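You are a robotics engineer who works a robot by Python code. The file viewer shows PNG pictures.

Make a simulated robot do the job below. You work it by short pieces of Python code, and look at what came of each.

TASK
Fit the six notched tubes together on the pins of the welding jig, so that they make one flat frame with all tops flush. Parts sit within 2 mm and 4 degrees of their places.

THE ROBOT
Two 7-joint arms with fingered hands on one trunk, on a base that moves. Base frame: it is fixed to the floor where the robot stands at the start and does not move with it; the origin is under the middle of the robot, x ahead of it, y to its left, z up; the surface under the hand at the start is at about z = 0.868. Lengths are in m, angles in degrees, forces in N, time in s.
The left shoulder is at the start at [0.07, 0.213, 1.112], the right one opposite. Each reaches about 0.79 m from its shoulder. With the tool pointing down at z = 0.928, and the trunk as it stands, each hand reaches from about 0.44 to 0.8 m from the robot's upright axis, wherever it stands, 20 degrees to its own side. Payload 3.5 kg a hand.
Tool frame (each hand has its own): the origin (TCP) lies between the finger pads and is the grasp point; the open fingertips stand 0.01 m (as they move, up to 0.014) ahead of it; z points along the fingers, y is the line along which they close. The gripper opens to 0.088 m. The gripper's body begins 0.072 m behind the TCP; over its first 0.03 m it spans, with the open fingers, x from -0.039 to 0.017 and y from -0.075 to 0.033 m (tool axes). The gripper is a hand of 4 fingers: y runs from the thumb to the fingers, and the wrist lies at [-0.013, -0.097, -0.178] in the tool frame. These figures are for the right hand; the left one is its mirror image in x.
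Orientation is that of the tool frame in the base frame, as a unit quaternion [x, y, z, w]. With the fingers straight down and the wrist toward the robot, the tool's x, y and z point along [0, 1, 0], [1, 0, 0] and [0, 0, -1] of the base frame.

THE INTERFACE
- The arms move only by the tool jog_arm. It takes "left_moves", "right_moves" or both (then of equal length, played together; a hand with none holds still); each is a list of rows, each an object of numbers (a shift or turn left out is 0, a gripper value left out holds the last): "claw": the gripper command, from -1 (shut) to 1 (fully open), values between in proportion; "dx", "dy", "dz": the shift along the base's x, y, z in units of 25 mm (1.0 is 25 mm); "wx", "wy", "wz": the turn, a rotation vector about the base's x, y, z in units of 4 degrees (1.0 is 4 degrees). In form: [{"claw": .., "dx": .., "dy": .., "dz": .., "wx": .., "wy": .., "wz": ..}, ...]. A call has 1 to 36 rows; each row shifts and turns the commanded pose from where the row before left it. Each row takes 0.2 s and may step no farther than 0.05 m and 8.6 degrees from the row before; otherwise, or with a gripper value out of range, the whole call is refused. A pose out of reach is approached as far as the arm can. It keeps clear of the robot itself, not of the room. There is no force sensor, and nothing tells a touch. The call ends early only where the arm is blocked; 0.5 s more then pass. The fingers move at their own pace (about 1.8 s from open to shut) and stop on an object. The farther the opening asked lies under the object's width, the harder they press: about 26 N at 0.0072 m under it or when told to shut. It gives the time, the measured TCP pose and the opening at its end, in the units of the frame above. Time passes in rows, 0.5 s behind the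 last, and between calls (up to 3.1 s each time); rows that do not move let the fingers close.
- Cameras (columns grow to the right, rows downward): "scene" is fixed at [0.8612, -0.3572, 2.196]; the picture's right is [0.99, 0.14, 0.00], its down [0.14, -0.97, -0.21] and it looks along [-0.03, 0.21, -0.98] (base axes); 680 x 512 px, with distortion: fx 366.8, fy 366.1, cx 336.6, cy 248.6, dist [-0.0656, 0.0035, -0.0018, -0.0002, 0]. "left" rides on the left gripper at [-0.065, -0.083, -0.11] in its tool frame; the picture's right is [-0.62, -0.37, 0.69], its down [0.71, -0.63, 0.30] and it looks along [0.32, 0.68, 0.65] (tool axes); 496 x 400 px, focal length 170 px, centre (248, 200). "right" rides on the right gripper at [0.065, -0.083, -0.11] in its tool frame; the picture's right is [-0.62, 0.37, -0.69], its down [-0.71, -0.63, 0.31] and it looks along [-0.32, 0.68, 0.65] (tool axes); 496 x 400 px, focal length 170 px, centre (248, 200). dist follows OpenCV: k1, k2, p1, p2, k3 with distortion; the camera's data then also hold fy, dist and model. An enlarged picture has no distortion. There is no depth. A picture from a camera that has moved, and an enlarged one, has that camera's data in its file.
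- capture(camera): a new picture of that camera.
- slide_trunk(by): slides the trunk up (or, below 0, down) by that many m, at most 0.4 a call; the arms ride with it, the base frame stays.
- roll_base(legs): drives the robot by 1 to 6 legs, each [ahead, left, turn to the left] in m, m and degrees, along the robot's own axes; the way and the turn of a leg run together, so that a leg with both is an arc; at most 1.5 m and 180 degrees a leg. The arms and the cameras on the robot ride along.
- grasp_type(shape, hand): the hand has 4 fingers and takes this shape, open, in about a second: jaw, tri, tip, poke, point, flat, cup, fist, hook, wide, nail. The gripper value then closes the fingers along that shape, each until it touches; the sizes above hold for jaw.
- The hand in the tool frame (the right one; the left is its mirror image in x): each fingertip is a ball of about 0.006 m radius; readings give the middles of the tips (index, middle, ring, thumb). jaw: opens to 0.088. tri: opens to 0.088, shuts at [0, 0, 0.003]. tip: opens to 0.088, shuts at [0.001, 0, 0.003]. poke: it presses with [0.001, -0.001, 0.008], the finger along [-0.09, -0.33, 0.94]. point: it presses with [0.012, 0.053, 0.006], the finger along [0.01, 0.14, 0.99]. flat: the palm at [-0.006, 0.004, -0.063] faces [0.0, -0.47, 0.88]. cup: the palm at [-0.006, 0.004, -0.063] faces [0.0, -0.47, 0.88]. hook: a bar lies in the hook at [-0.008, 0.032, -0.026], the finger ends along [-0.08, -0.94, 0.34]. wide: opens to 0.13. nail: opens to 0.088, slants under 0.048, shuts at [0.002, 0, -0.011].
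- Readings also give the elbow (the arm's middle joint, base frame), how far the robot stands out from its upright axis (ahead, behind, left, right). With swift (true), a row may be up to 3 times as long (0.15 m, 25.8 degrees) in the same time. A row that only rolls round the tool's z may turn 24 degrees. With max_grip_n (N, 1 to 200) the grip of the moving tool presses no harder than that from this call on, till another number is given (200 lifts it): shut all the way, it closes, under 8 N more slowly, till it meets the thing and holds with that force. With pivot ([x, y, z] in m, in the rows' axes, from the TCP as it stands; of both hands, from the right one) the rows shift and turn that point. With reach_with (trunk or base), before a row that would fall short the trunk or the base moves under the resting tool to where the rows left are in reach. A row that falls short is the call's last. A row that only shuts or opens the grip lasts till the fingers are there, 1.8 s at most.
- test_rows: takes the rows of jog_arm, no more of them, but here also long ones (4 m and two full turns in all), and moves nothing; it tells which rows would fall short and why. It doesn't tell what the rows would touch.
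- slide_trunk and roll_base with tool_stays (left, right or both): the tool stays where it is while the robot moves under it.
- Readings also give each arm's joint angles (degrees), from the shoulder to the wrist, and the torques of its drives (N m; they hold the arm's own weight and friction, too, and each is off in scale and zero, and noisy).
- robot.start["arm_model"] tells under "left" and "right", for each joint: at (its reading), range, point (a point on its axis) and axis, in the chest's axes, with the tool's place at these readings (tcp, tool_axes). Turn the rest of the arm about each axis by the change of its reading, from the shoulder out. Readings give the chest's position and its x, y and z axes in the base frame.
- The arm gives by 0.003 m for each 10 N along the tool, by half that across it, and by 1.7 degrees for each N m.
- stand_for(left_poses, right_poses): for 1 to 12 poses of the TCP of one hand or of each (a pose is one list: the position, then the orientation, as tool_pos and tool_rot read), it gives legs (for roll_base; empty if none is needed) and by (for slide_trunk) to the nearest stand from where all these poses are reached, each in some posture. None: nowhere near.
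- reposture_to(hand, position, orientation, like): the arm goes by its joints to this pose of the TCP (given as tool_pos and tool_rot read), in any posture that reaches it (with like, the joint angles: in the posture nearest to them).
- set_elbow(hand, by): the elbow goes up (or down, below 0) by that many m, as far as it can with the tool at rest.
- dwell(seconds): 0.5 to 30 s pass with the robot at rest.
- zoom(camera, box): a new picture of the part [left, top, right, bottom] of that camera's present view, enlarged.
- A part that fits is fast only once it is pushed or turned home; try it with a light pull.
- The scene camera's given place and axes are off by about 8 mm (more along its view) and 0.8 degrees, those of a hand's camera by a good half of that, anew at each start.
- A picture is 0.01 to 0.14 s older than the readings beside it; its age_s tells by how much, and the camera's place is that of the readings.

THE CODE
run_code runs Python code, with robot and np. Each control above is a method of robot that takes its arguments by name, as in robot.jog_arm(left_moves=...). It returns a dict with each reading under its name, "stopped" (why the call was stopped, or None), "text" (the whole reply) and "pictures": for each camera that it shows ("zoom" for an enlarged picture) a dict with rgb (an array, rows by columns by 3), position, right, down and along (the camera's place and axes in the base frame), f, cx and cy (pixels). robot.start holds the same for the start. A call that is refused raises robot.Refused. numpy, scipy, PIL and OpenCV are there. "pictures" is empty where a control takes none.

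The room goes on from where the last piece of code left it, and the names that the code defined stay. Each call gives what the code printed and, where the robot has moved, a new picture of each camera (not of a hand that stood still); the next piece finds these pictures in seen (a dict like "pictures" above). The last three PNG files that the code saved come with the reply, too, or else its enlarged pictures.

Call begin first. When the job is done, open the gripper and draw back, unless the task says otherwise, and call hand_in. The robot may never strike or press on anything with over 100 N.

Request:
begin()

```text
The code runs in /workdir/runs/start0.
clock: 0.0
left_tool_pos: [0.3975, 0.3959, 1.1868]
left_tool_rot: [0.707, 0.707, -0.001, 0.0]
left_gripper_width: 0.0874
left_shape: jaw
left_fingertips: [[-0.005, 0.0485, 0.0023], [0.0094, 0.0506, 0.0036], [0.0229, 0.05, -0.0001], [-0.0004, -0.0505, 0.0009]]
left_joint angles: [169.8, -7.2, -64.5, 103.7, -60.7, -36.7, -6.5]
left_joint torques: [6.1, -4.56, -2.54, -4.27, -0.06, 0.41, -0.03]
left_elbow: [0.1354, 0.2041, 1.4011]
right_tool_pos: [0.5592, -0.4566, 1.0629]
right_tool_rot: [0.707, 0.707, -0.001, 0.0]
right_gripper_width: 0.0878
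right_shape: jaw
right_fingertips: [[0.0052, 0.0489, 0.0017], [-0.0087, 0.0502, 0.003], [-0.023, 0.0498, 0.0001], [-0.0005, -0.0503, 0.0011]]
right_joint angles: [143.8, 13.4, -45.7, 76.8, -45.2, -25.8, -4.2]
right_joint torques: [12.59, -5.8, -1.57, -5.63, -0.13, 0.39, 0.07]
right_elbow: [0.2525, -0.2984, 1.3248]
trunk travel left (down, up): [-0.675, 0.165]
robot x, y, heading: [0.002, 0.0005, -0.2]
stands out: [0.624, 0.265, 0.448, 0.506]
chest position: [0.0024, -0.0008, 1.1114]
chest axes: [[1.0, 0.0, -0.0025], [0.0, 1.0, 0.0004], [0.0025, -0.0004, 1.0]]
at 0 s; pictures: scene, right, left
```

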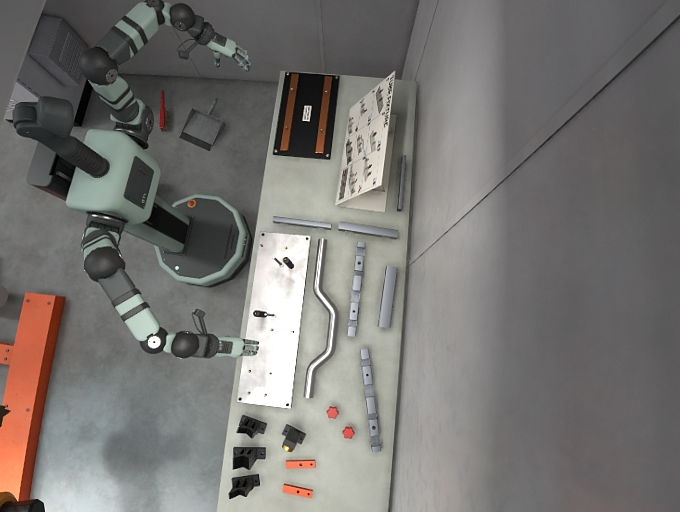

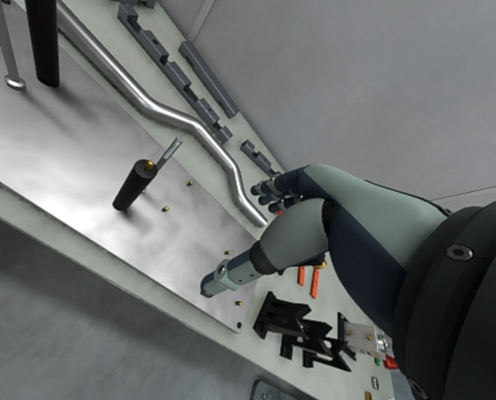

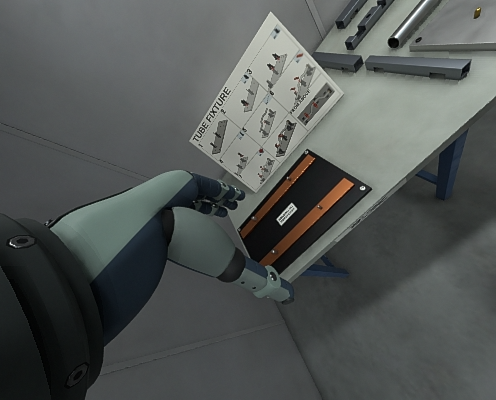

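```python
from PIL import Image
import json
print(robot.start.keys())
def sv(p,name):
    Image.fromarray(p['rgb']).save(name)
r=robot.zoom(camera='scene',box=[230,190,430,340]); sv(r['pictures']['zoom'],'z1.png')
print({k:v for k,v in r['pictures']['zoom'].items() if k!='rgb'}, r['pictures']['zoom']['rgb'].shape)
r=robot.zoom(camera='scene',box=[215,330,435,512]); sv(r['pictures']['zoom'],'z2.png')
r=robot.zoom(camera='scene',box=[250,60,440,230]); sv(r['pictures']['zoom'],'z3.png')
print(r['text'])
print(robot.start['arm_model'])
```

```text
dict_keys(['stopped', 'text', 'clock', 'left_tool_pos', 'left_tool_rot', 'left_gripper_width', 'left_shape', 'left_fingertips', 'left_joint angles', 'left_joint torques', 'left_elbow', 'right_tool_pos', 'right_tool_rot', 'right_gripper_width', 'right_shape', 'right_fingertips', 'right_joint angles', 'right_joint torques', 'right_elbow', 'trunk travel left (down, up)', 'robot x, y, heading', 'stands out', 'chest position', 'chest axes', 'pictures', 'arm_model'])
{'position': array([ 0.8612, -0.3572,  2.196 ]), 'right': array([0.9896, 0.1438, 0.    ]), 'down': array([ 0.1407, -0.9678, -0.209 ]), 'along': array([-0.0301,  0.2068, -0.9779]), 'f': 1235.1, 'cx': 362.5, 'cy': 199.8, 'age_s': 0.029} (513, 680, 3)
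2.95 times; it has an f, cx and cy of its own
{'left': {'at': [169.84, -7.17, -64.5, 103.66, -60.75, -36.71, -6.47], 'range': [[-66.0, 170.0], [-23.0, 147.0], [-147.0, 147.0], [2.0, 144.0], [-84.0, 84.0], [-115.0, 115.0], [-172.0, 172.0]], 'point': [[0.0672, 0.1458, 0.0003], [0.0672, 0.2133, 0.0002], [0.0824, 0.2023, 0.0868], [0.1309, 0.2025, 0.2896], [0.2253, 0.4045, 0.2739], [0.2946, 0.4093, 0.2537], [0.3278, 0.4093, 0.2099]], 'axis': [[0.0, -1.0, 0.0004], [-0.9848, 0.0001, 0.174], [-0.1726, 0.1245, -0.9771], [-0.8795, 0.4273, 0.2098], [0.2725, 0.0905, 0.9579], [0.0893, -0.9936, 0.0685], [-0.6051, 0.0005, 0.7962]], 'slides': [False, False, False, False, False, False, False], 'tcp': [0.3922, 0.3966, 0.0763], 'tool_axes': [[0.0004, 1.0, -0.0004], [1.0, -0.0004, 0.0041], [0.0041, -0.0004, -1.0]]}, 'right': {'at': [143.79, 13.39, -45.69, 76.79, -45.23, -25.85, -4.23], 'range': [[-66.0, 170.0], [-23.0, 147.0], [-147.0, 147.0], [2.0, 144.0], [-84.0, 84.0], [-115.0, 115.0], [-172.0, 172.0]], 'point': [[0.0672, -0.145, 0.0004], [0.0672, -0.2125, 0.0004], [0.1179, -0.2329, 0.07], [0.2497, -0.3008, 0.2167], [0.3925, -0.4647, 0.1647], [0.4569, -0.467, 0.132], [0.4901, -0.467, 0.0882]], 'axis': [[0.0, -1.0, 0.0004], [0.8084, -0.0002, -0.5887], [0.5727, -0.2313, 0.7865], [0.6737, 0.6794, -0.2907], [-0.4508, 0.0661, -0.8902], [-0.0587, -0.9973, -0.0443], [0.6051, -0.0002, -0.7962]], 'slides': [False, False, False, False, False, False, False], 'tcp': [0.5545, -0.4545, -0.0455], 'tool_axes': [[-0.0001, 1.0, -0.0003], [1.0, 0.0001, 0.0041], [0.0041, -0.0003, -1.0]]}}
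at 0 s; pictures: z1.png, z2.png, z3.png
```

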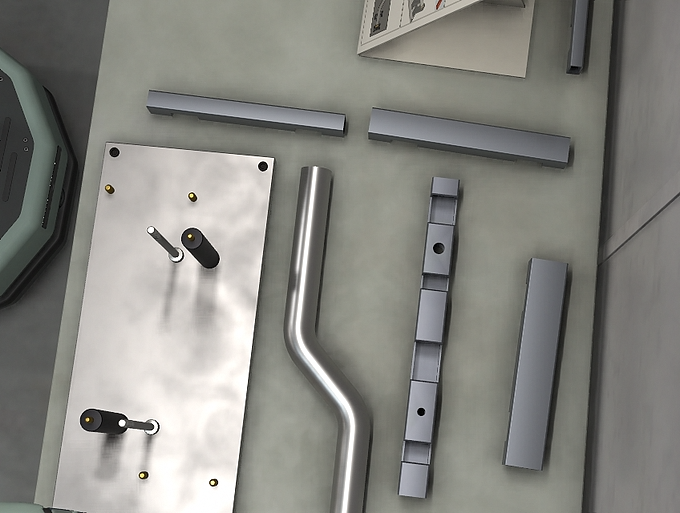

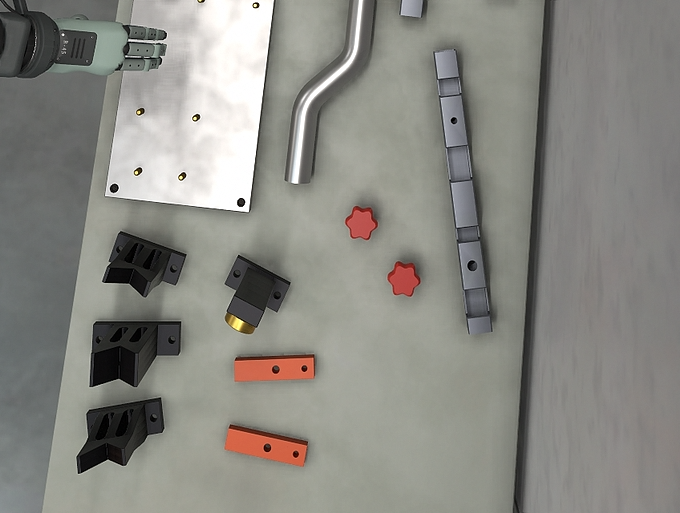

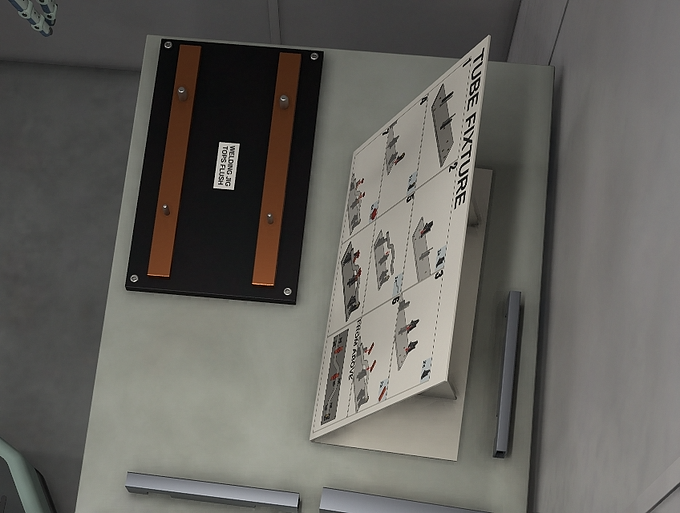

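```python
def Z(cam,box,name):
    r=robot.zoom(camera=cam,box=box); p=r['pictures']['zoom']; sv(p,name); return p
zj=Z('scene',[250,66,365,166],'z1.png')
zl1=Z('scene',[315,238,428,340],'z2.png')
zl2=Z('scene',[315,342,428,456],'z3.png')
for p in (zj,zl1,zl2): print(p['f'],p['cx'],p['cy'],p['rgb'].shape)
```

```text
1823.9 487.5 925.7 (513, 680, 3)
1825.5 164.3 52.8 (513, 680, 3)
1568.8 185.9 -402.9 (513, 680, 3)
at 0 s; pictures: z1.png, z2.png, z3.png
```

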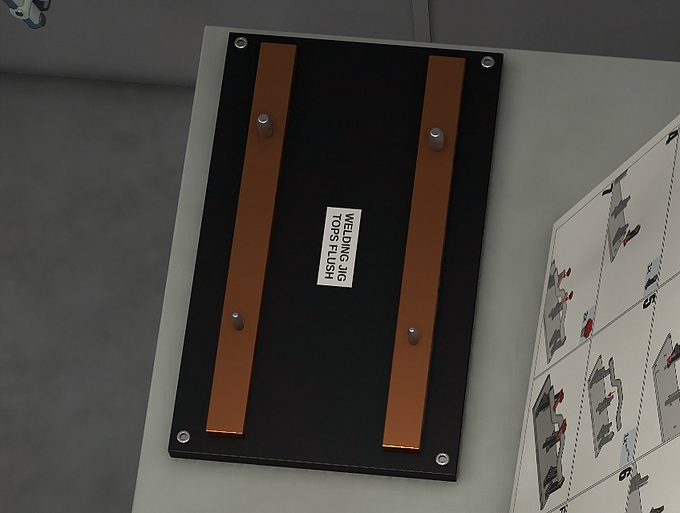

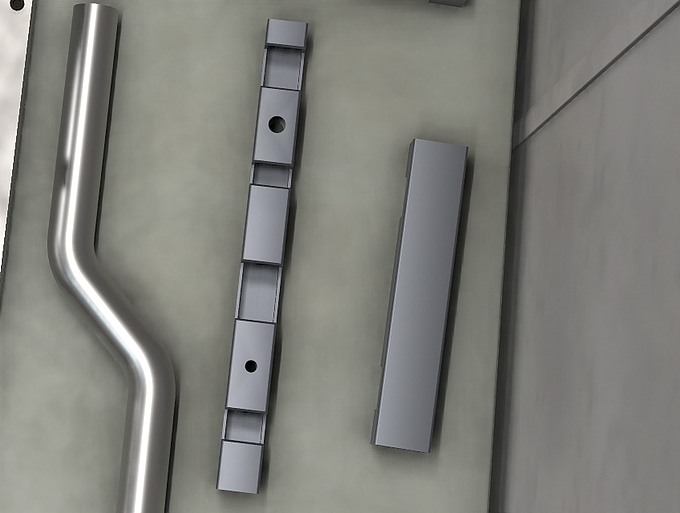

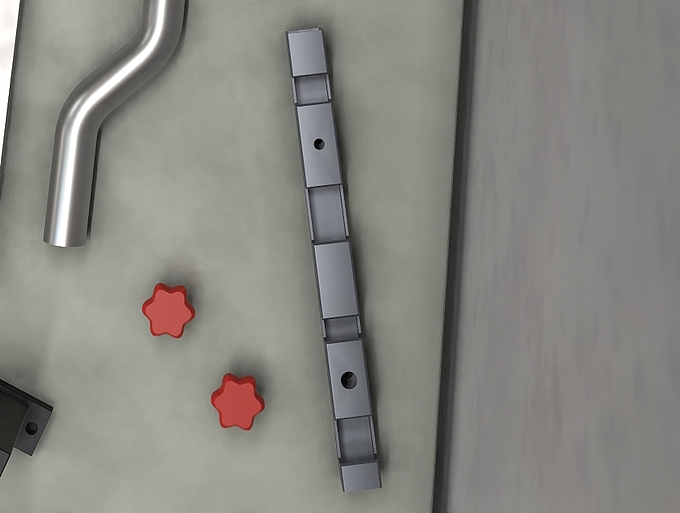

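```python
zc1=Z('scene',[262,190,345,252],'z1.png')
zc2=Z('scene',[328,190,411,252],'z2.png')
zc3=Z('scene',[360,148,445,215],'z3.png')
for p in (zc1,zc2,zc3): print(p['f'],p['cx'],p['cy'],p['rgb'].shape)
```

```text
2995.8 611.3 483.0 (513, 680, 3)
2995.8 70.0 483.0 (513, 680, 3)
2765.8 -161.0 766.9 (513, 680, 3)
at 0 s; pictures: z1.png, z2.png, z3.png
```

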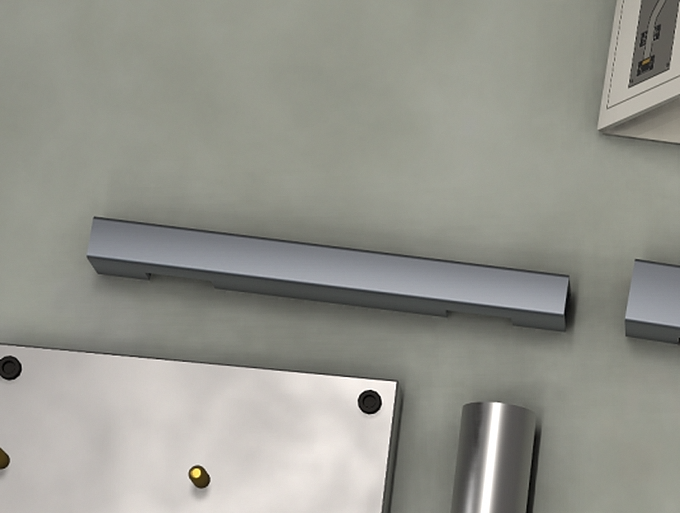

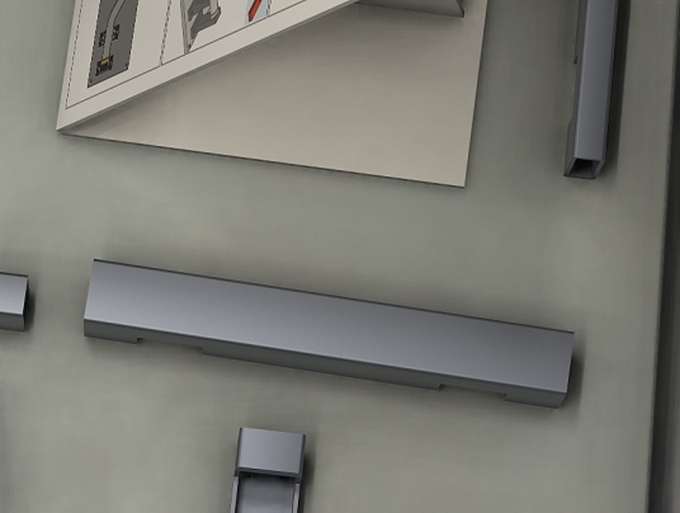

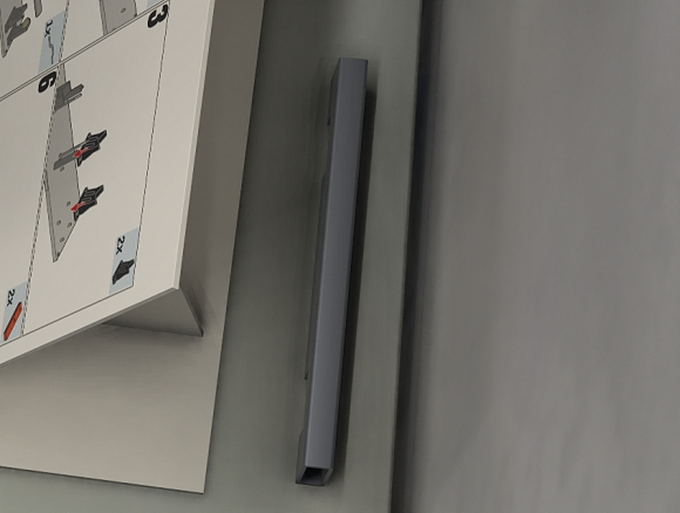

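```python
def ray(p,u,v):
    d=np.array(p['along'])+np.array(p['right'])*(u-p['cx'])/p['f']+np.array(p['down'])*(v-p['cy'])/p['f']
    return np.array(p['position']),d/np.linalg.norm(d)
def bp(p,u,v,z):
    o,d=ray(p,u,v); return o+d*(z-o[2])/d[2]
def proj(p,X):
    X=np.asarray(X,float)-np.array(p['position'])
    zc=X@np.array(p['along'])
    return np.stack([p['cx']+p['f']*(X@np.array(p['right']))/zc,p['cy']+p['f']*(X@np.array(p['down']))/zc],-1)
np.set_printoptions(precision=4,suppress=True,linewidth=150)
zt=0.89
for n,p,pts in [('jig pins base',zj,[(265,133),(437,147),(239,326),(414,341)]),('jig corners',zj,[(230,32),(503,54),(456,474),(169,451)]),
 ('rail1 ends, holes',zl1,[(288,20),(238,491),(277,124),(251,366)]),('rail1 corners',zl1,[(269,19),(308,22),(258,493),(218,488)]),
 ('rail1 notch',zl1,[(285,47),(281,89),(273,163),(271,187),(262,264),(256,321),(246,410),(243,442)]),
 ('rail2',zl2,[(304,30),(362,490),(319,144),(349,380)]),
 ('wide',zl1,[(414,139),(468,145),(429,452),(374,445)]),
 ('c1',zc1,[(94,217),(570,276),(565,316),(87,256)]),
 ('c2',zc2,[(94,260),(574,332),(567,393),(85,319)]),
 ('c3',zc3,[(340,58),(368,60),(332,469),(304,466)])]:
    P=np.array([bp(p,u,v,zt) for u,v in pts]); print(n); print(P[:,:2]); print('  d',np.linalg.norm(np.diff(np.vstack([P,P[:1]]),axis=0),axis=1))
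print(bp(zc3,180,290,1.05),bp(zc3,204,492,0.868))
```

```text
jig pins base
[[0.5491 0.5407]
 [0.6884 0.5481]
 [0.5578 0.3688]
 [0.6962 0.3758]]
  d [0.1395 0.2218 0.1385 0.221 ]
jig corners
[[0.505  0.6284]
 [0.7289 0.6402]
 [0.7455 0.2689]
 [0.5225 0.256 ]]
  d [0.2242 0.3717 0.2234 0.3729]
rail1 ends, holes
[[ 0.9074 -0.0436]
 [ 0.9166 -0.3822]
 [ 0.9095 -0.1215]
 [ 0.9141 -0.2959]]
  d [0.3388 0.2608 0.1744 0.2524]
rail1 corners
[[ 0.8935 -0.0448]
 [ 0.9221 -0.043 ]
 [ 0.9306 -0.3816]
 [ 0.9026 -0.3822]]
  d [0.0287 0.3387 0.028  0.3375]
rail1 notch
[[ 0.9078 -0.064 ]
 [ 0.909  -0.0955]
 [ 0.9104 -0.1503]
 [ 0.9113 -0.1678]
 [ 0.9122 -0.2236]
 [ 0.9134 -0.2642]
 [ 0.9147 -0.3266]
 [ 0.9156 -0.3487]]
  d [0.0315 0.0548 0.0175 0.0558 0.0406 0.0624 0.0221 0.2848]
rail2
[[ 0.9662 -0.4195]
 [ 1.053  -0.7476]
 [ 0.9891 -0.5043]
 [ 1.0338 -0.6724]]
  d [0.3394 0.2515 0.1739 0.2618]
wide
[[ 1.0092 -0.1182]
 [ 1.0483 -0.1169]
 [ 1.0451 -0.3368]
 [ 1.0065 -0.3375]]
  d [0.0392 0.2199 0.0386 0.2194]
c1
[[ 0.5706  0.0075]
 [ 0.7887  0.0111]
 [ 0.7892 -0.0078]
 [ 0.5708 -0.0111]]
  d [0.2182 0.0189 0.2185 0.0186]
c2
[[ 0.8169  0.0228]
 [ 1.0358  0.0205]
 [ 1.0357 -0.0081]
 [ 0.8168 -0.0052]]
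  d [0.2189 0.0286 0.2189 0.028 ]
c3
[[1.021  0.3223]
 [1.0353 0.3232]
 [1.0405 0.103 ]
 [1.0266 0.1026]]
  d [0.0143 0.2203 0.0139 0.2198]
[0.9435 0.119  1.05  ] [0.9812 0.0895 0.868 ]
at 0 s; pictures: none, as the robot has not moved
```

```python
import time
from scipy.spatial.transform import Rotation as Rot
from scipy.optimize import least_squares
AM=robot.start['arm_model']
def fk_chest(hand,q):
    m=AM[hand]; R=np.eye(3); t=np.zeros(3); pts=[]
    for i in range(7):
        p=np.array(m['point'][i]); a=np.array(m['axis'][i]); a=a/np.linalg.norm(a)
        pts.append(R@p+t)
        Ri=Rot.from_rotvec(a*np.radians(q[i]-m['at'][i])).as_matrix()
        t=t+R@(p-Ri@p); R=R@Ri
    return R@np.array(m['tcp'])+t, R@np.array(m['tool_axes']).T, np.array(pts)
S=robot.start
for h in ('left','right'):
    p,R,pts=fk_chest(h,S[h+'_joint angles'])
    C=np.array(S['chest axes']).T; c=np.array(S['chest position'])
    print(h,C@p+c,S[h+'_tool_pos']); print(pts@C.T+c)
    print({k:v for k,v in S['pictures'][h].items() if k!='rgb'})
print({k:v for k,v in S['pictures']['scene'].items() if k!='rgb'})
Z('scene',[120,150,300,300],'z1.png');Z('scene',[0,0,340,256],'z2.png');Z('left',[300,0,496,300],'z3.png');
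```

```text
left [0.3948 0.3958 1.1865] [0.3975, 0.3959, 1.1868]
[[0.0696 0.145  1.1116]
 [0.0696 0.2125 1.1115]
 [0.0851 0.2014 1.1981]
 [0.1342 0.2014 1.4007]
 [0.2286 0.4034 1.3847]
 [0.2978 0.4083 1.3643]
 [0.3308 0.4084 1.3204]]
{'position': array([0.3158, 0.3302, 1.2958]), 'right': array([-0.3685, -0.6194, -0.6932]), 'down': array([-0.6305,  0.7144, -0.3033]), 'along': array([ 0.6832,  0.3253, -0.6538]), 'f': 170.1, 'cx': 248.0, 'cy': 200.0, 'age_s': 0.022}
right [ 0.5569 -0.4555  1.0644] [0.5592, -0.4566, 1.0629]
[[ 0.0696 -0.1458  1.1116]
 [ 0.0696 -0.2133  1.1115]
 [ 0.1205 -0.2337  1.181 ]
 [ 0.2526 -0.3017  1.3274]
 [ 0.3952 -0.4657  1.2749]
 [ 0.4595 -0.468   1.2421]
 [ 0.4927 -0.468   1.1982]]
{'position': array([ 0.4772, -0.3892,  1.1725]), 'right': array([ 0.3677, -0.6207,  0.6925]), 'down': array([-0.6302, -0.7139, -0.3051]), 'along': array([ 0.6838, -0.3242, -0.6537]), 'f': 170.1, 'cx': 248.0, 'cy': 200.0, 'age_s': 0.028}
{'position': array([ 0.8612, -0.3572,  2.196 ]), 'right': array([0.9896, 0.1438, 0.    ]), 'down': array([ 0.1407, -0.9678, -0.209 ]), 'along': array([-0.0301,  0.2068, -0.9779]), 'f': 366.8, 'cx': 336.6, 'cy': 248.6, 'fy': 366.1, 'dist': array([-0.0656,  0.0035, -0.0018, -0.0002,  0.    ]), 'model': 'radial', 'age_s': 0.029}
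at 0 s; pictures: z1.png, z2.png, z3.png
```

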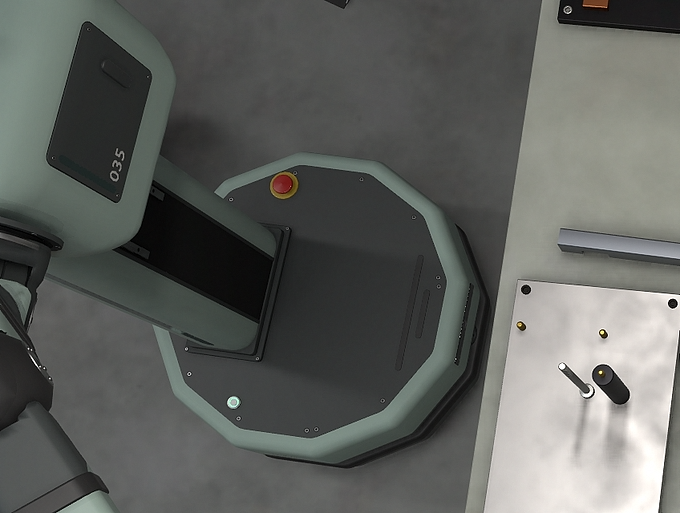

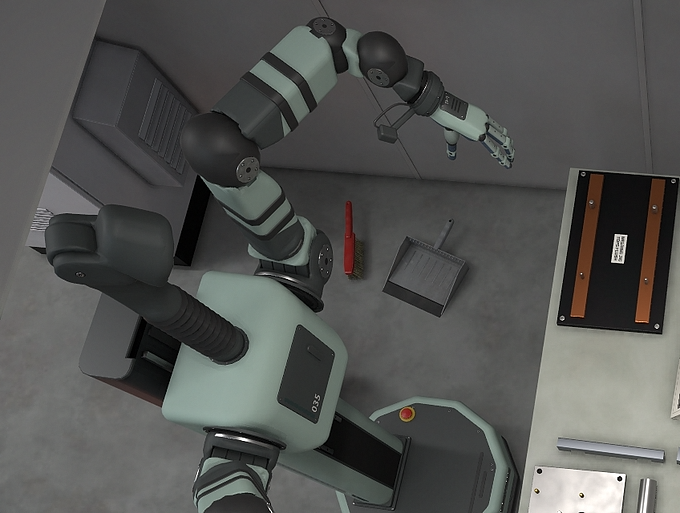

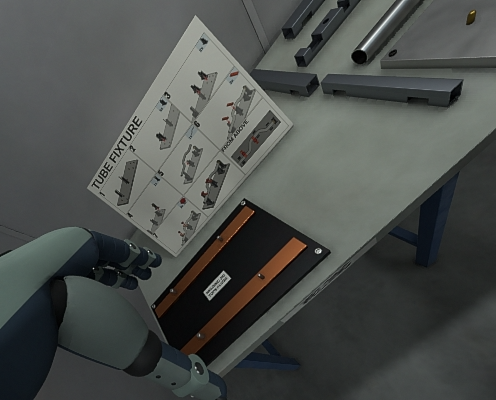

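```python
pz=Z('scene',[0,0,340,256],'z2.png')
for n,(u,v),z in [('pan',(383,292),0),('pan',(440,317),0),('pan',(468,263),0.03),('pan',(407,237),0.03),('pan handle',(451,221),0.03),('brush',(350,280),0.02),('brush',(349,202),0.02),('wall',(400,178),0),('wall',(560,192),0),('cabinet',(190,266),0),('cab',(212,178),0),('tabl',(570,168),0.86),('tab',(523,500),0.86)]:
    print(n,bp(pz,u,v,z))
pl=robot.start['pictures']['left']
for n,(u,v),z in [('leg',(440,199),0),('leg',(449,201),0),('leg2',(348,277),0)]:
    print(n,bp(pl,u,v,z))
# triangulate a few things between the left cam and scene
def tri(obs):
    A=np.zeros((3,3));b=np.zeros(3)
    for p,u,v in obs:
        o,d=ray(p,u,v); M=np.eye(3)-np.outer(d,d); A+=M;b+=M@o
    X=np.linalg.solve(A,b)
    return X,[np.linalg.norm((np.eye(3)-np.outer(ray(p,u,v)[1],ray(p,u,v)[1]))@(X-ray(p,u,v)[0])) for p,u,v in obs]
print('bolt',tri([(pl,363,188),(zj,183,437)]))
print('bolt',tri([(pl,307,152),(zj,442,459)]))
z3=Z('scene',[250,60,440,230],'z3.png')
print('sheet top near',tri([(pl,272,12),(z3,443,378)]))
print('sheet top far',tri([(pl,190,143),(z3,490,36)]))
print('sheet bot near',tri([(pl,343,95),(z3,310,440)]))
print('sheet bot far',tri([(pl,255,192),(z3,352,152)]))
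pb=Z('scene',[120,150,300,300],'z1.png')
print('chest',bp(pb,178,85,1.25),bp(pb,135,243,1.0))
for z in (0.87,):
  for (u,v) in [(543,0),(465,512)]: print('table edge',bp(pb,u,v,z))
  for (u,v) in [(430,100),(385,490)]: print('table back',bp(zc3,u,v,z))
```

```text
pan [-0.3506  0.704   0.    ]
pan [-0.1263  0.6379  0.    ]
pan [-0.0589  0.8446  0.03  ]
pan [-0.2991  0.9149  0.03  ]
pan handle [-0.1552  1.0015  0.03  ]
brush [-0.4677  0.7233  0.02  ]
brush [-0.5484  1.0307  0.02  ]
wall [-0.397  1.17   0.   ]
wall [0.2072 1.1977 0.    ]
cabinet [-1.069   0.7042  0.    ]
cab [-1.0944  1.0686  0.    ]
tabl [0.4748 0.6533 0.86  ]
tab [ 0.5163 -0.1252  0.86  ]
leg [ 0.5606 -0.0113  0.    ]
leg [ 0.5302 -0.0234  0.    ]
leg2 [0.5116 0.6378 0.    ]
bolt (array([0.5157, 0.2792, 0.8523]), [np.float64(0.009729167283072217), np.float64(0.00972916728307218)])
bolt (array([0.7249, 0.2879, 0.8534]), [np.float64(0.009928728721947513), np.float64(0.00992872872194763)])
sheet top near (array([0.9286, 0.0869, 1.1094]), [np.float64(0.011226488502870039), np.float64(0.011226488502870315)])
sheet top far (array([0.9377, 0.5155, 1.1066]), [np.float64(0.005347290469047418), np.float64(0.005347290469047705)])
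sheet bot near (array([0.7837, 0.0909, 0.8425]), [np.float64(0.009120479307727514), np.float64(0.009120479307727445)])
sheet bot far (array([0.7857, 0.5134, 0.8495]), [np.float64(0.005157128058622441), np.float64(0.005157128058622503)])
chest [ 0.3145 -0.0166  1.25  ] [ 0.1688 -0.1009  1.    ]
table edge [0.4953 0.2869 0.87  ]
table edge [ 0.5216 -0.3156  0.87  ]
table back [1.072 0.316 0.87 ]
table back [1.0707 0.1029 0.87  ]
at 0 s; pictures: z2.png, z3.png, z1.png
```

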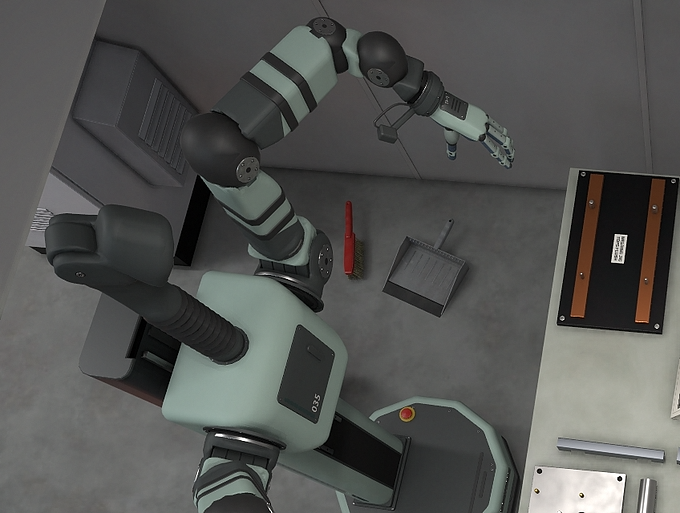

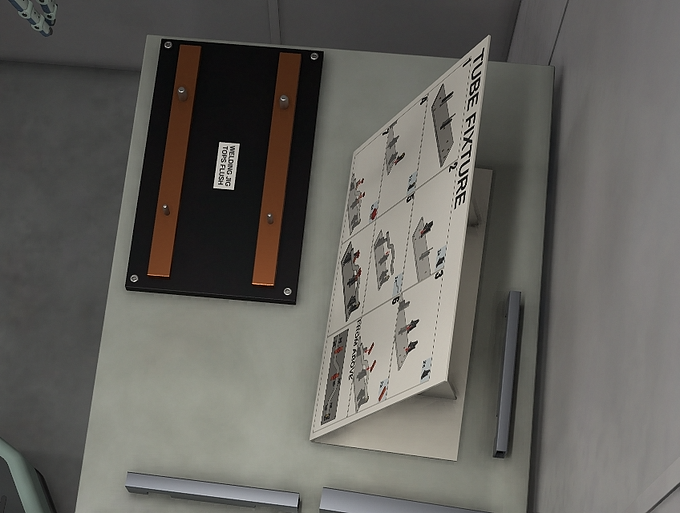

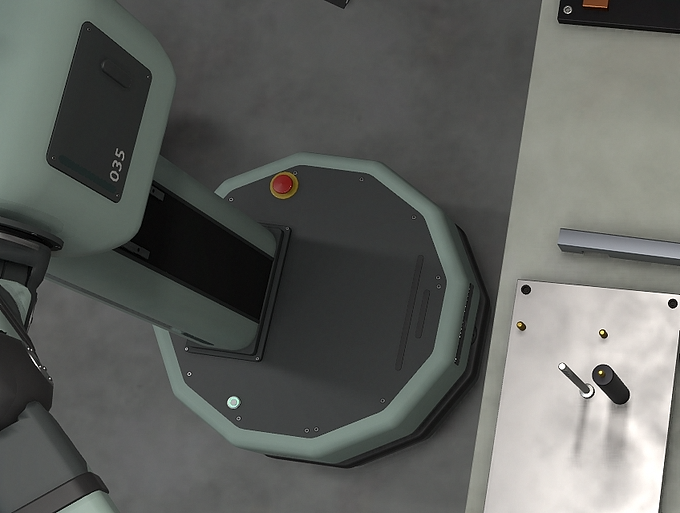

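```python
lib = r'''
import numpy as np, cv2
from PIL import Image
from scipy.spatial.transform import Rotation as Rot
from scipy.optimize import least_squares
R0=np.array([[0,1,0],[1,0,0],[0,0,-1.]])
def Rz(d): return Rot.from_euler('z',d,degrees=True).as_matrix()
def Rx(d): return Rot.from_euler('x',d,degrees=True).as_matrix()
def Ry(d): return Rot.from_euler('y',d,degrees=True).as_matrix()
def RD(yaw,pitch=0,roll=0):
    # tool down; pitch about the (yawed) base y (neg: fingers point forward), roll about the (yawed) base x
    return Rz(yaw)@Ry(pitch)@Rx(roll)@R0
ST={'r':robot.start}
def upd(r):
    if 'left_tool_pos' in r: ST['r']=r
    return r
def pose(h):
    r=ST['r']; return np.array(r[h+'_tool_pos'],float),Rot.from_quat(r[h+'_tool_rot']).as_matrix()
def ypr(R): return Rot.from_matrix(R@R0.T).as_euler('ZYX',degrees=True)
def show():
    r=ST['r']
    for h in ('left','right'):
        p,R=pose(h); print(h,p,'ypr',ypr(R).round(2),'w',r[h+'_gripper_width'],'q',np.array(r[h+'_joint angles']).round(0),'elb',np.array(r[h+'_elbow']).round(2))
    print('base',r['robot x, y, heading'],'chest',r['chest position'],'trunk',r['trunk travel left (down, up)'],'t',r['clock'],'stopped',r.get('stopped'))
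def mkrows(dp,rv,step=0.03,astep=6,claw=None,n=None,ease=True):
    if n is None: n=int(max(1,np.ceil(np.linalg.norm(dp)/step),np.ceil(np.degrees(np.linalg.norm(rv))/astep)))
    w=np.ones(n)
    if ease and n>=3: w=np.r_[0.5,np.ones(n-1),0.5]
    w=w/w.sum(); rows=[]
    for a in w:
        d=dp*a/0.025; t=np.degrees(rv)*a/4
        row=dict(dx=float(d[0]),dy=float(d[1]),dz=float(d[2]),wx=float(t[0]),wy=float(t[1]),wz=float(t[2]))
        if claw is not None: row['claw']=claw
        rows.append(row)
    return rows
def jog(h,rows,**kw):
    for i in range(0,len(rows),36):
        r=upd(robot.jog_arm(**{h+'_moves':rows[i:i+36]},**kw))
        if r.get('stopped'): print('STOPPED',r['stopped']); break
    return r
def rowsto(h,p=None,R=None,frm=None,**kw):
    p0,R0_=pose(h) if frm is None else frm
    if p is None: p=p0
    if R is None: R=R0_
    return mkrows(np.array(p,float)-p0,Rot.from_matrix(R@R0_.T).as_rotvec(),**kw)
def goto(h,p=None,R=None,**kw):
    return jog(h,rowsto(h,p,R,**kw))
def shift(h,d,**kw): return jog(h,mkrows(np.array(d,float),np.zeros(3),**kw))
def test(h,p=None,R=None,**kw):
    rows=rowsto(h,p,R,**kw)
    return robot.test_rows(**{h+'_moves':rows[:36]})['text']
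def chest():
    r=ST['r']; return np.array(r['chest position'],float),np.array(r['chest axes'],float).T
def ik(h,p,R,c,C,q0=None,tries=6,rng=np.random.default_rng(0),margin=3):
    rg=np.array(AM[h]['range']); lo=rg[:,0]+margin; hi=rg[:,1]-margin
    pc=C.T@(np.array(p)-c); Rc=C.T@R
    def f(q):
        pp,RR,_=fk_chest(h,q)
        return np.r_[(pp-pc)*100,Rot.from_matrix(RR@Rc.T).as_rotvec()*20]
    best=None
    for t in range(tries):
        s=np.clip(q0,lo+.1,hi-.1) if (t==0 and q0 is not None) else rng.uniform(lo,hi)
        o=least_squares(f,s,bounds=(lo,hi),max_nfev=60,x_scale=30)
        if best is None or o.cost<best.cost: best=o
        if o.cost<1e-4: break
    return best.x,best.cost<1e-3,best.cost
'''
open('lib.py','w').write(lib); exec(lib)
show()
t0=time.time()
for h,sg in (('right',-1),):
  for dz in (-0.23,):
    for (x,y) in [(0.45,-0.4),(0.45,-0.2),(0.45,0),(0.6,-0.2),(0.6,0),(0.75,-0.2)]:
        s=''
        for yaw in range(-120,181,20):
            q,ok,c=ik(h,[x,y,dz],RD(yaw),np.zeros(3),np.eye(3),q0=S[h+'_joint angles'],tries=3)
            s+=('%d '%yaw if ok else '. ')
        print(h,dz,x,y,s)
print(time.time()-t0)
```

```text
left [0.3975 0.3959 1.1868] ypr [-0.    0.08 -0.08] w 0.0874 q [170.  -7. -64. 104. -61. -37.  -6.] elb [0.14 0.2  1.4 ]
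right [ 0.5592 -0.4566  1.0629] ypr [-0.    0.08 -0.08] w 0.0878 q [144.  13. -46.  77. -45. -26.  -4.] elb [ 0.25 -0.3   1.32]
base [0.002, 0.0005, -0.2] chest [0.0024, -0.0008, 1.1114] trunk [-0.675, 0.165] t 0.0 stopped None
right -0.23 0.45 -0.4 -120 . -80 -60 -40 -20 0 20 40 . 80 100 120 140 160 180 
right -0.23 0.45 -0.2 -120 -100 -80 -60 -40 -20 0 . 40 60 80 . 120 140 160 180 
right -0.23 0.45 0 . . . . -40 -20 0 20 40 60 80 . . . 160 180 
right -0.23 0.6 -0.2 -120 . -80 -60 -40 -20 0 20 40 60 80 100 . . . . 
right -0.23 0.6 0 . . . . . -20 . 20 40 60 . 100 . . . . 
right -0.23 0.75 -0.2 . . . . . -20 0 . . . . . . . . . 
58.48506832122803
at 0 s; pictures: none, as the robot has not moved
```

```python
lib2=r'''
SZ={'scene':(680,512),'left':(496,400),'right':(496,400)}
def cap(cam): return robot.capture(camera=cam)['pictures'][cam]
def zm(cam,box): return robot.zoom(camera=cam,box=[float(b) for b in box])['pictures']['zoom']
def mosaic(cam,k=3,region=None):
    W,H=SZ[cam]; base=cap(cam)
    if region is None: region=[0,0,W,H]
    x0,y0,x1,y1=[max(0,region[0]),max(0,region[1]),min(W,region[2]),min(H,region[3])]
    tw,th=W/k,H/k
    nx=int(np.ceil((x1-x0-2)/(tw-2))); ny=int(np.ceil((y1-y0-2)/(th-2)))
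    xs=np.linspace(x0,max(x0,x1-tw),nx) if nx>1 else [np.clip((x0+x1-tw)/2,0,W-tw)]
    ys=np.linspace(y0,max(y0,y1-th),ny) if ny>1 else [np.clip((y0+y1-th)/2,0,H-th)]
    tiles=[zm(cam,[x,y,x+tw,y+th]) for y in ys for x in xs]
    f=tiles[0]['f']
    # extents in normalised coords
    ex=np.array([[(-t['cx'])/t['f'],(-t['cy'])/t['f'],(t['rgb'].shape[1]-t['cx'])/t['f'],(t['rgb'].shape[0]-t['cy'])/t['f']] for t in tiles])
    cx=-ex[:,0].min()*f; cy=-ex[:,1].min()*f
    w=int(round(ex[:,2].max()*f+cx)); h=int(round(ex[:,3].max()*f+cy))
    acc=np.zeros((h,w,3),np.float32); ws=np.zeros((h,w),np.float32)
    for t in tiles:
        s=f/t['f']; M=np.array([[s,0,cx-s*t['cx']+0.5*s-0.5],[0,s,cy-s*t['cy']+0.5*s-0.5]])
        hh,ww=t['rgb'].shape[:2]
        wt=np.minimum(np.minimum(np.arange(ww)+1,ww-np.arange(ww))[None,:],np.minimum(np.arange(hh)+1,hh-np.arange(hh))[:,None]).astype(np.float32)
        a=cv2.warpAffine(t['rgb'].astype(np.float32),M,(w,h),flags=cv2.INTER_CUBIC,borderMode=cv2.BORDER_REPLICATE)
        b=cv2.warpAffine(wt,M,(w,h),flags=cv2.INTER_LINEAR)**2
        acc+=a*b[...,None]; ws+=b
    out={kk:np.array(tiles[0][kk],float) for kk in ('position','right','down','along')}
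    out.update(rgb=np.clip(acc/np.maximum(ws,1e-6)[...,None],0,255).astype(np.uint8),f=f,cx=cx,cy=cy,cam=cam)
    if cam!='scene': out['tool']=pose(cam)
    out['base']=list(ST['r']['robot x, y, heading'])
    return out
'''
open('lib2.py','w').write(lib2); exec(lib2)
print(test('left',[0.60,0.50,1.02],RD(0)))
r=goto('left',[0.60,0.50,1.02],RD(0)); show()
t0=time.time(); m=mosaic('left',3); print(time.time()-t0,m['rgb'].shape,m['f'],m['cx'],m['cy']); sv(m,'m.png')
CAL=[m]
```

```text
every row is in reach
left fingertips at the last pose, as now bent (base frame): [[0.648, 0.495, 1.018], [0.649, 0.509, 1.017], [0.649, 0.523, 1.02], [0.549, 0.5, 1.019]]
left [0.6019 0.501  1.019 ] ypr [-0.    0.08 -0.08] w 0.0874 q [128.  24. -45.  53. -51. -27.   4.] elb [0.29 0.35 1.26]
right [ 0.5593 -0.4538  1.0637] ypr [-0.    0.08 -0.08] w 0.0878 q [144.  13. -46.  77. -45. -26.  -4.] elb [ 0.25 -0.3   1.33]
base [0.002, 0.0005, -0.2] chest [0.0031, -0.0004, 1.1118] trunk [-0.675, 0.165] t 3.3 stopped None
13.805592775344849 (1200, 1488, 3) 510.4 744.2 600.1527543618897
at 3 s; pictures: scene, left, m.png
```

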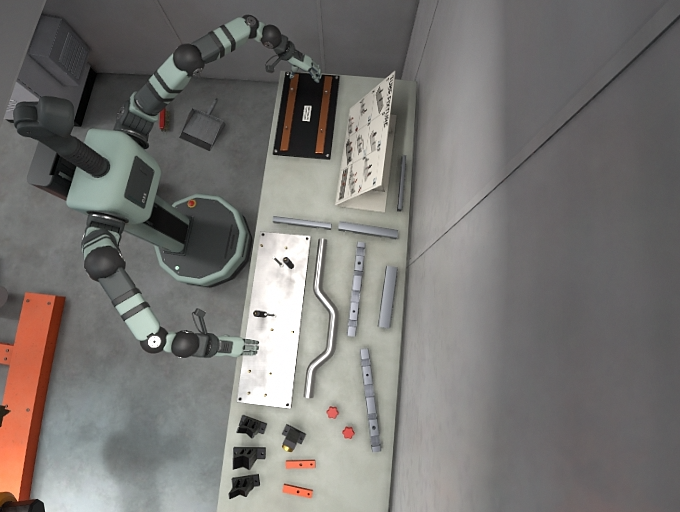

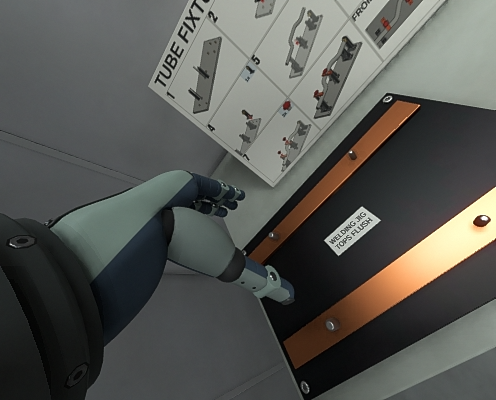

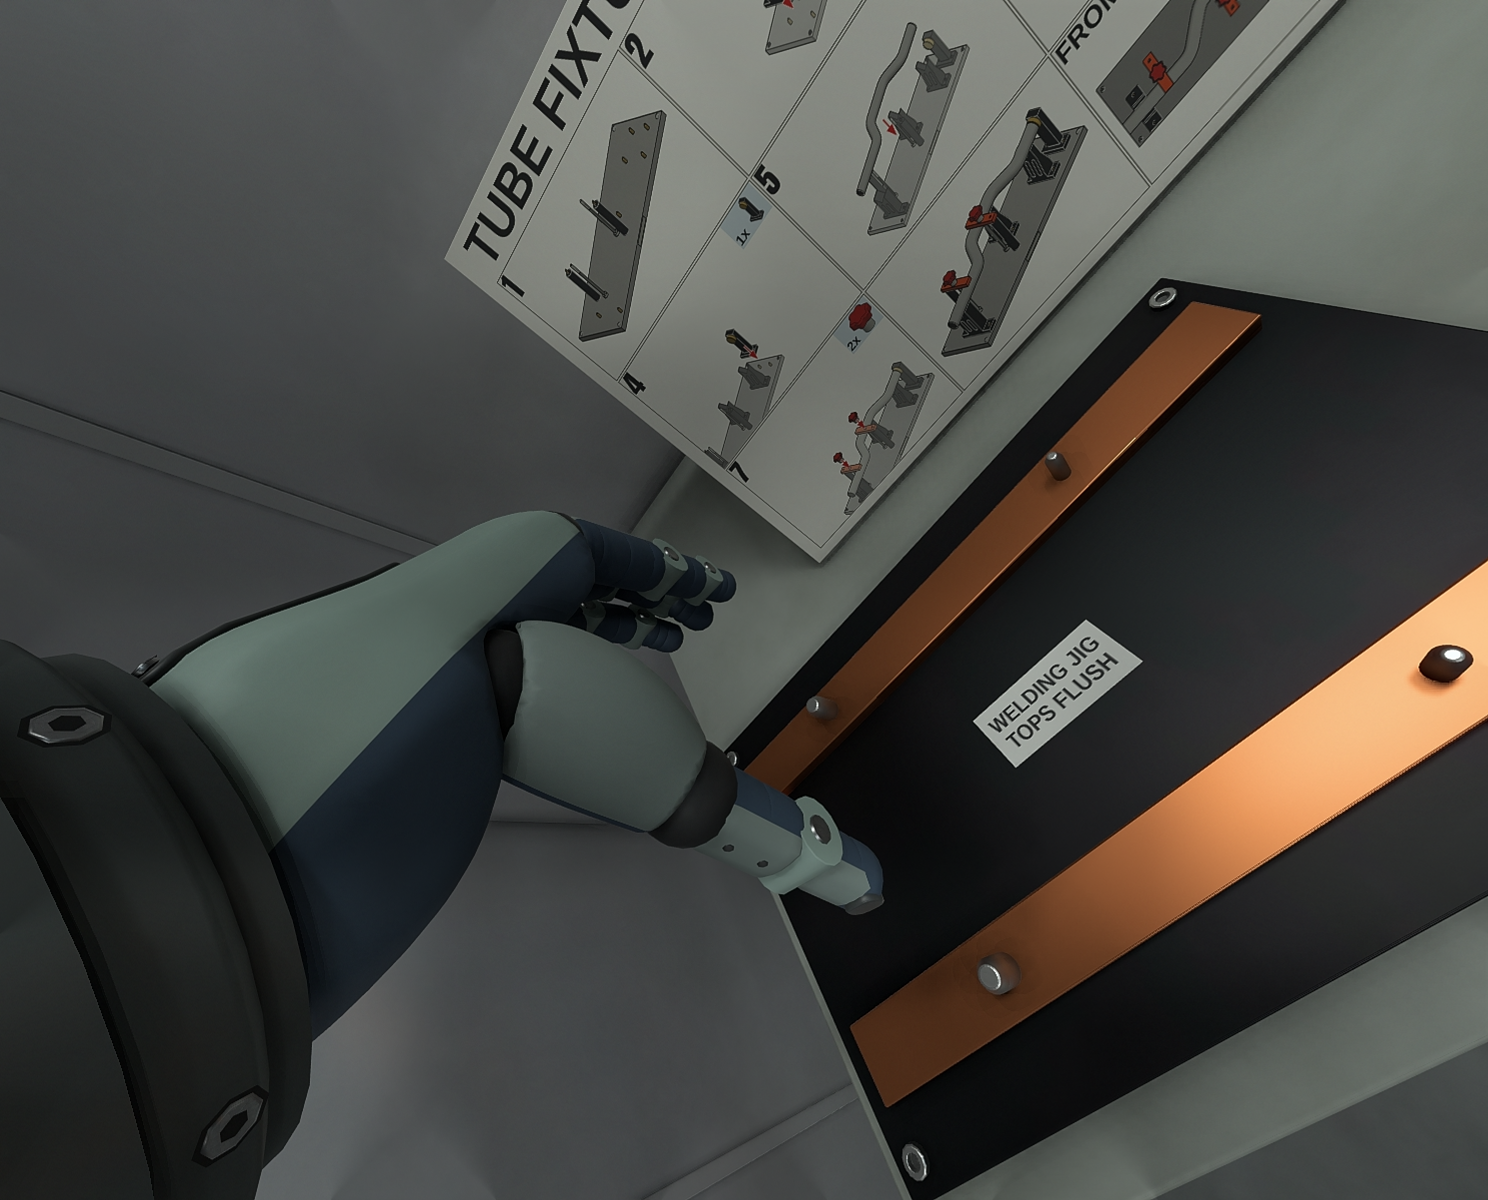

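```python
def view(h,p,R,k=3,**kw):
    t=test(h,p,R,**kw)
    if 'every row is in reach' not in t: print(t); return None
    goto(h,p,R,**kw); pp,RR=pose(h); print(pp,ypr(RR).round(2))
    m=mosaic(h,k); m['cmd']=(np.array(p,float),R); return m
def sheet(ms,name,w=744,cols=2):
    ims=[cv2.resize(m if isinstance(m,np.ndarray) else m['rgb'],None,fx=w/(m if isinstance(m,np.ndarray) else m['rgb']).shape[1],fy=w/(m if isinstance(m,np.ndarray) else m['rgb']).shape[1],interpolation=cv2.INTER_AREA) for m in ms]
    h=max(i.shape[0] for i in ims); rows=int(np.ceil(len(ims)/cols)); out=np.zeros((rows*h,cols*w,3),np.uint8)
    for i,im in enumerate(ims): out[(i//cols)*h:(i//cols)*h+im.shape[0],(i%cols)*w:(i%cols)*w+im.shape[1]]=im
    Image.fromarray(out).save(name)
new=[]
for p,R in [([0.52,0.42,1.0],RD(0)),([0.50,0.55,1.0],RD(-35)),([0.56,0.60,0.99],RD(-70)),([0.52,0.33,0.99],RD(20))]:
    m=view('left',p,R)
    if m: new.append(m)
CAL+=new; sheet(new,'m.png'); show()
```

```text
[0.5169 0.4182 1.0018] [-0.   -0.08  0.08]
[0.5014 0.5519 0.9985] [-34.97  -0.05   0.1 ]
left hand would fall short: row 3, 4, 5, 6, 7 (row 3: the arm would meet the robot's body; short by 0.012 m and 6.0 degrees; no clear posture reaches the last pose from here; it does with the base 0.141 m ahead and 0.141 to the left; with reach_with the robot looks for a place from which the rows are in reach)
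left fingertips at the last pose, as now bent (base frame): [[0.571, 0.551, 0.988], [0.585, 0.555, 0.987], [0.598, 0.56, 0.99], [0.542, 0.646, 0.989]]
[0.5193 0.3275 0.9895] [20.11 -0.12  0.23]
left [0.5193 0.3275 0.9895] ypr [20.11 -0.12  0.23] w 0.0873 q [146. -17. -39. 114. -30.  -2.  17.] elb [0.25 0.14 1.34]
right [ 0.5607 -0.456   1.0626] ypr [0.   0.08 0.08] w 0.0878 q [144.  13. -46.  77. -45. -26.  -4.] elb [ 0.25 -0.3   1.33]
base [0.002, 0.0005, -0.2] chest [0.003, -0.0006, 1.114] trunk [-0.675, 0.165] t 10.0 stopped None
at 10 s; pictures: scene, left, m.png
```

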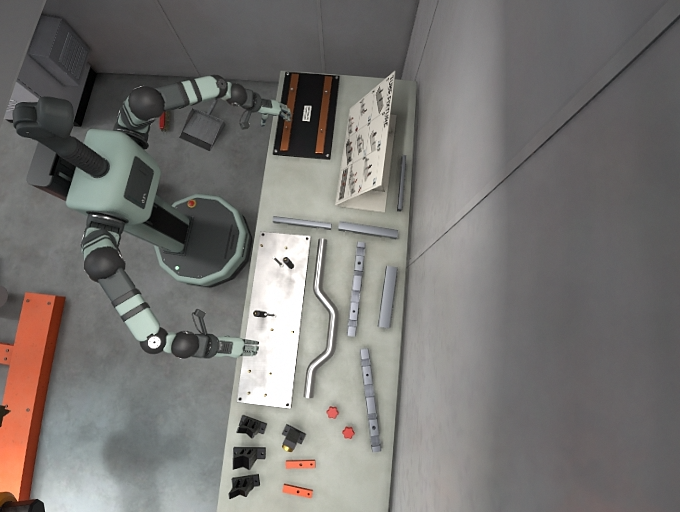

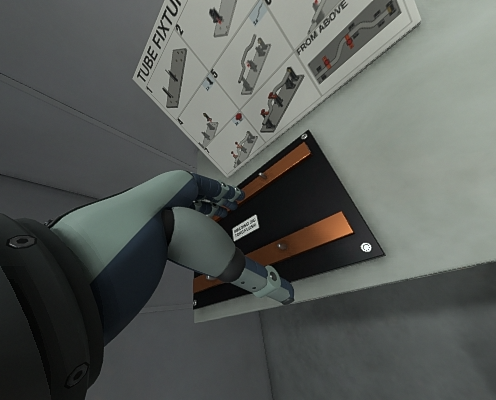

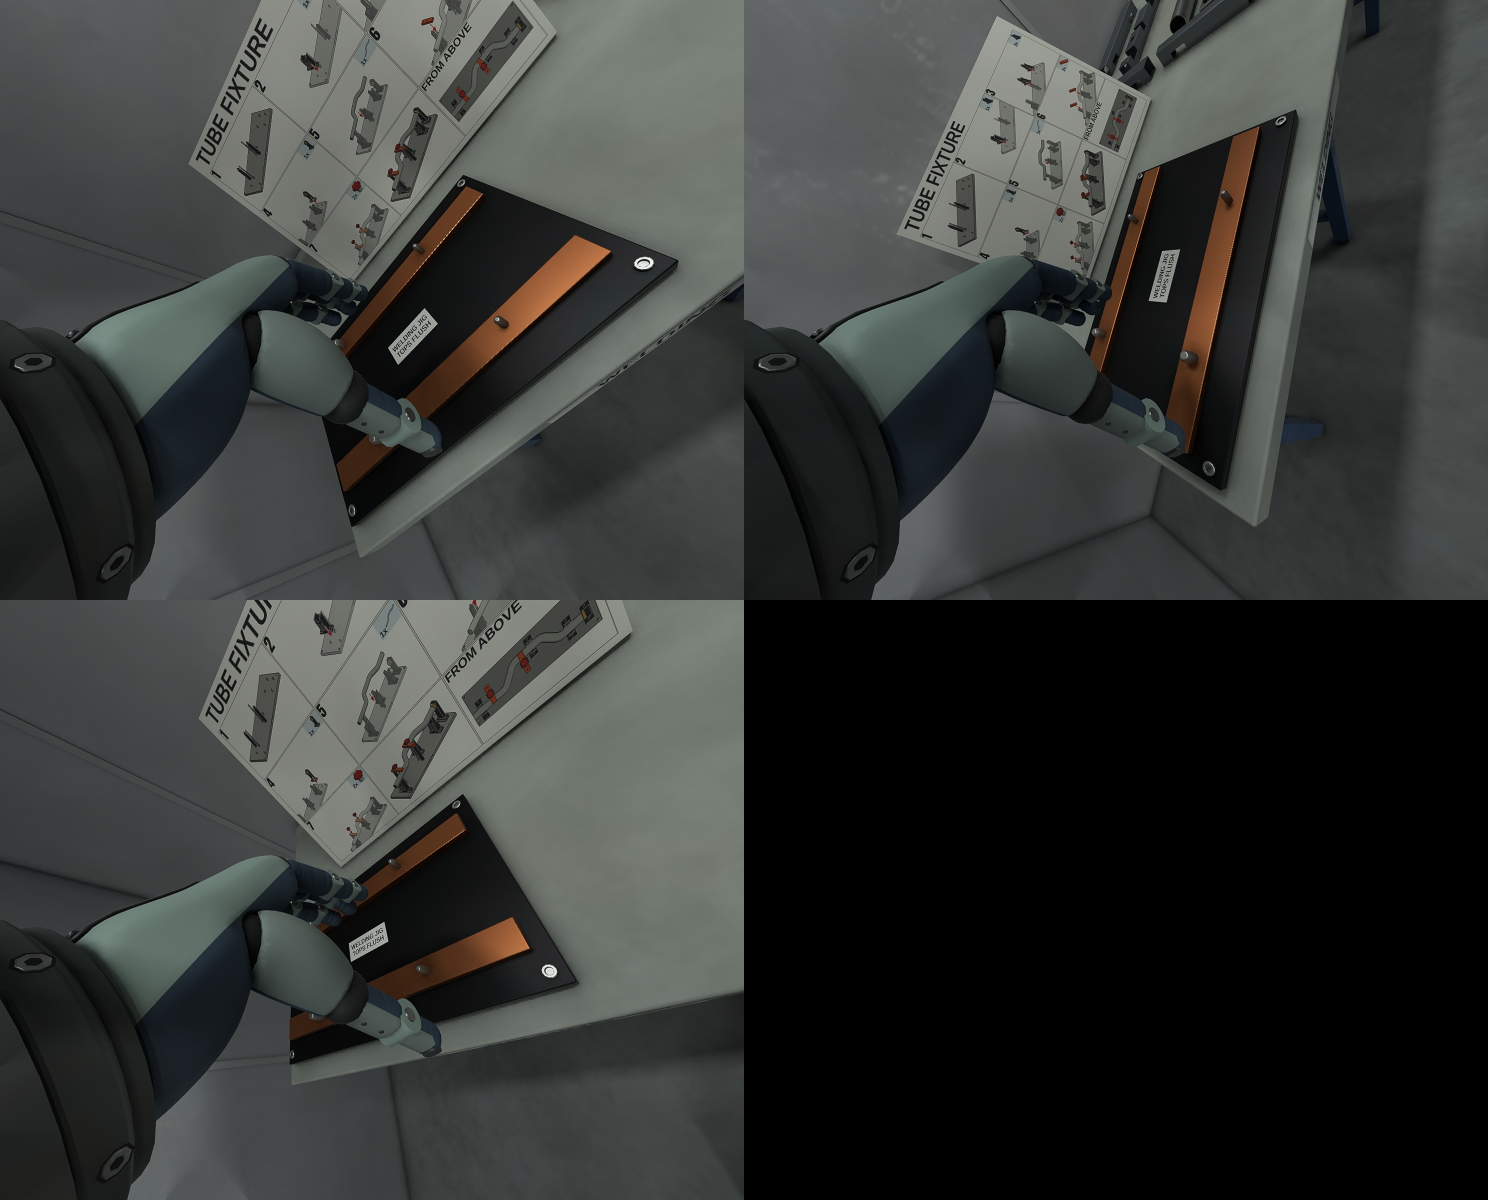

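```python
new=[]
for p,R in [([0.60,0.42,1.08],RD(0)),([0.62,0.53,1.03],RD(-35)),([0.66,0.44,0.98],RD(-20)),([0.60,0.30,1.03],RD(-30))]:
    m=view('left',p,R)
    if m: new.append(m)
CAL+=new; sheet(new,'m.png'); show()
```

```text
[0.601  0.4206 1.0806] [ 0.16  0.32 -0.32]
left hand would fall short: row 6, 7 (row 6: the arm is stretched; short by 0.017 m and 5.0 degrees; no clear posture reaches the last pose from here; it does with the base 0.1 m ahead and 0.0 to the left; it does with the tool turned by [24.0, -17.0, 0.0] degrees about the base axes; with reach_with the robot looks for a place from which the rows are in reach)
left fingertips at the last pose, as now bent (base frame): [[0.656, 0.498, 1.028], [0.665, 0.509, 1.027], [0.673, 0.52, 1.03], [0.578, 0.559, 1.029]]
[0.6596 0.4433 0.9793] [-19.95   0.03   0.16]
[0.5989 0.2984 1.0307] [-30.25  -0.11   0.2 ]
left [0.5989 0.2984 1.0307] ypr [-30.25  -0.11   0.2 ] w 0.0873 q [135.   3. -40.  74. -61. -20. -11.] elb [0.29 0.25 1.3 ]
right [ 0.5604 -0.4547  1.0623] ypr [-0.    0.08 -0.08] w 0.0878 q [144.  13. -46.  77. -45. -26.  -4.] elb [ 0.25 -0.3   1.33]
base [0.002, 0.0005, -0.2] chest [0.0044, -0.0009, 1.1118] trunk [-0.675, 0.165] t 15.5 stopped None
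at 16 s; pictures: scene, left, m.png
```

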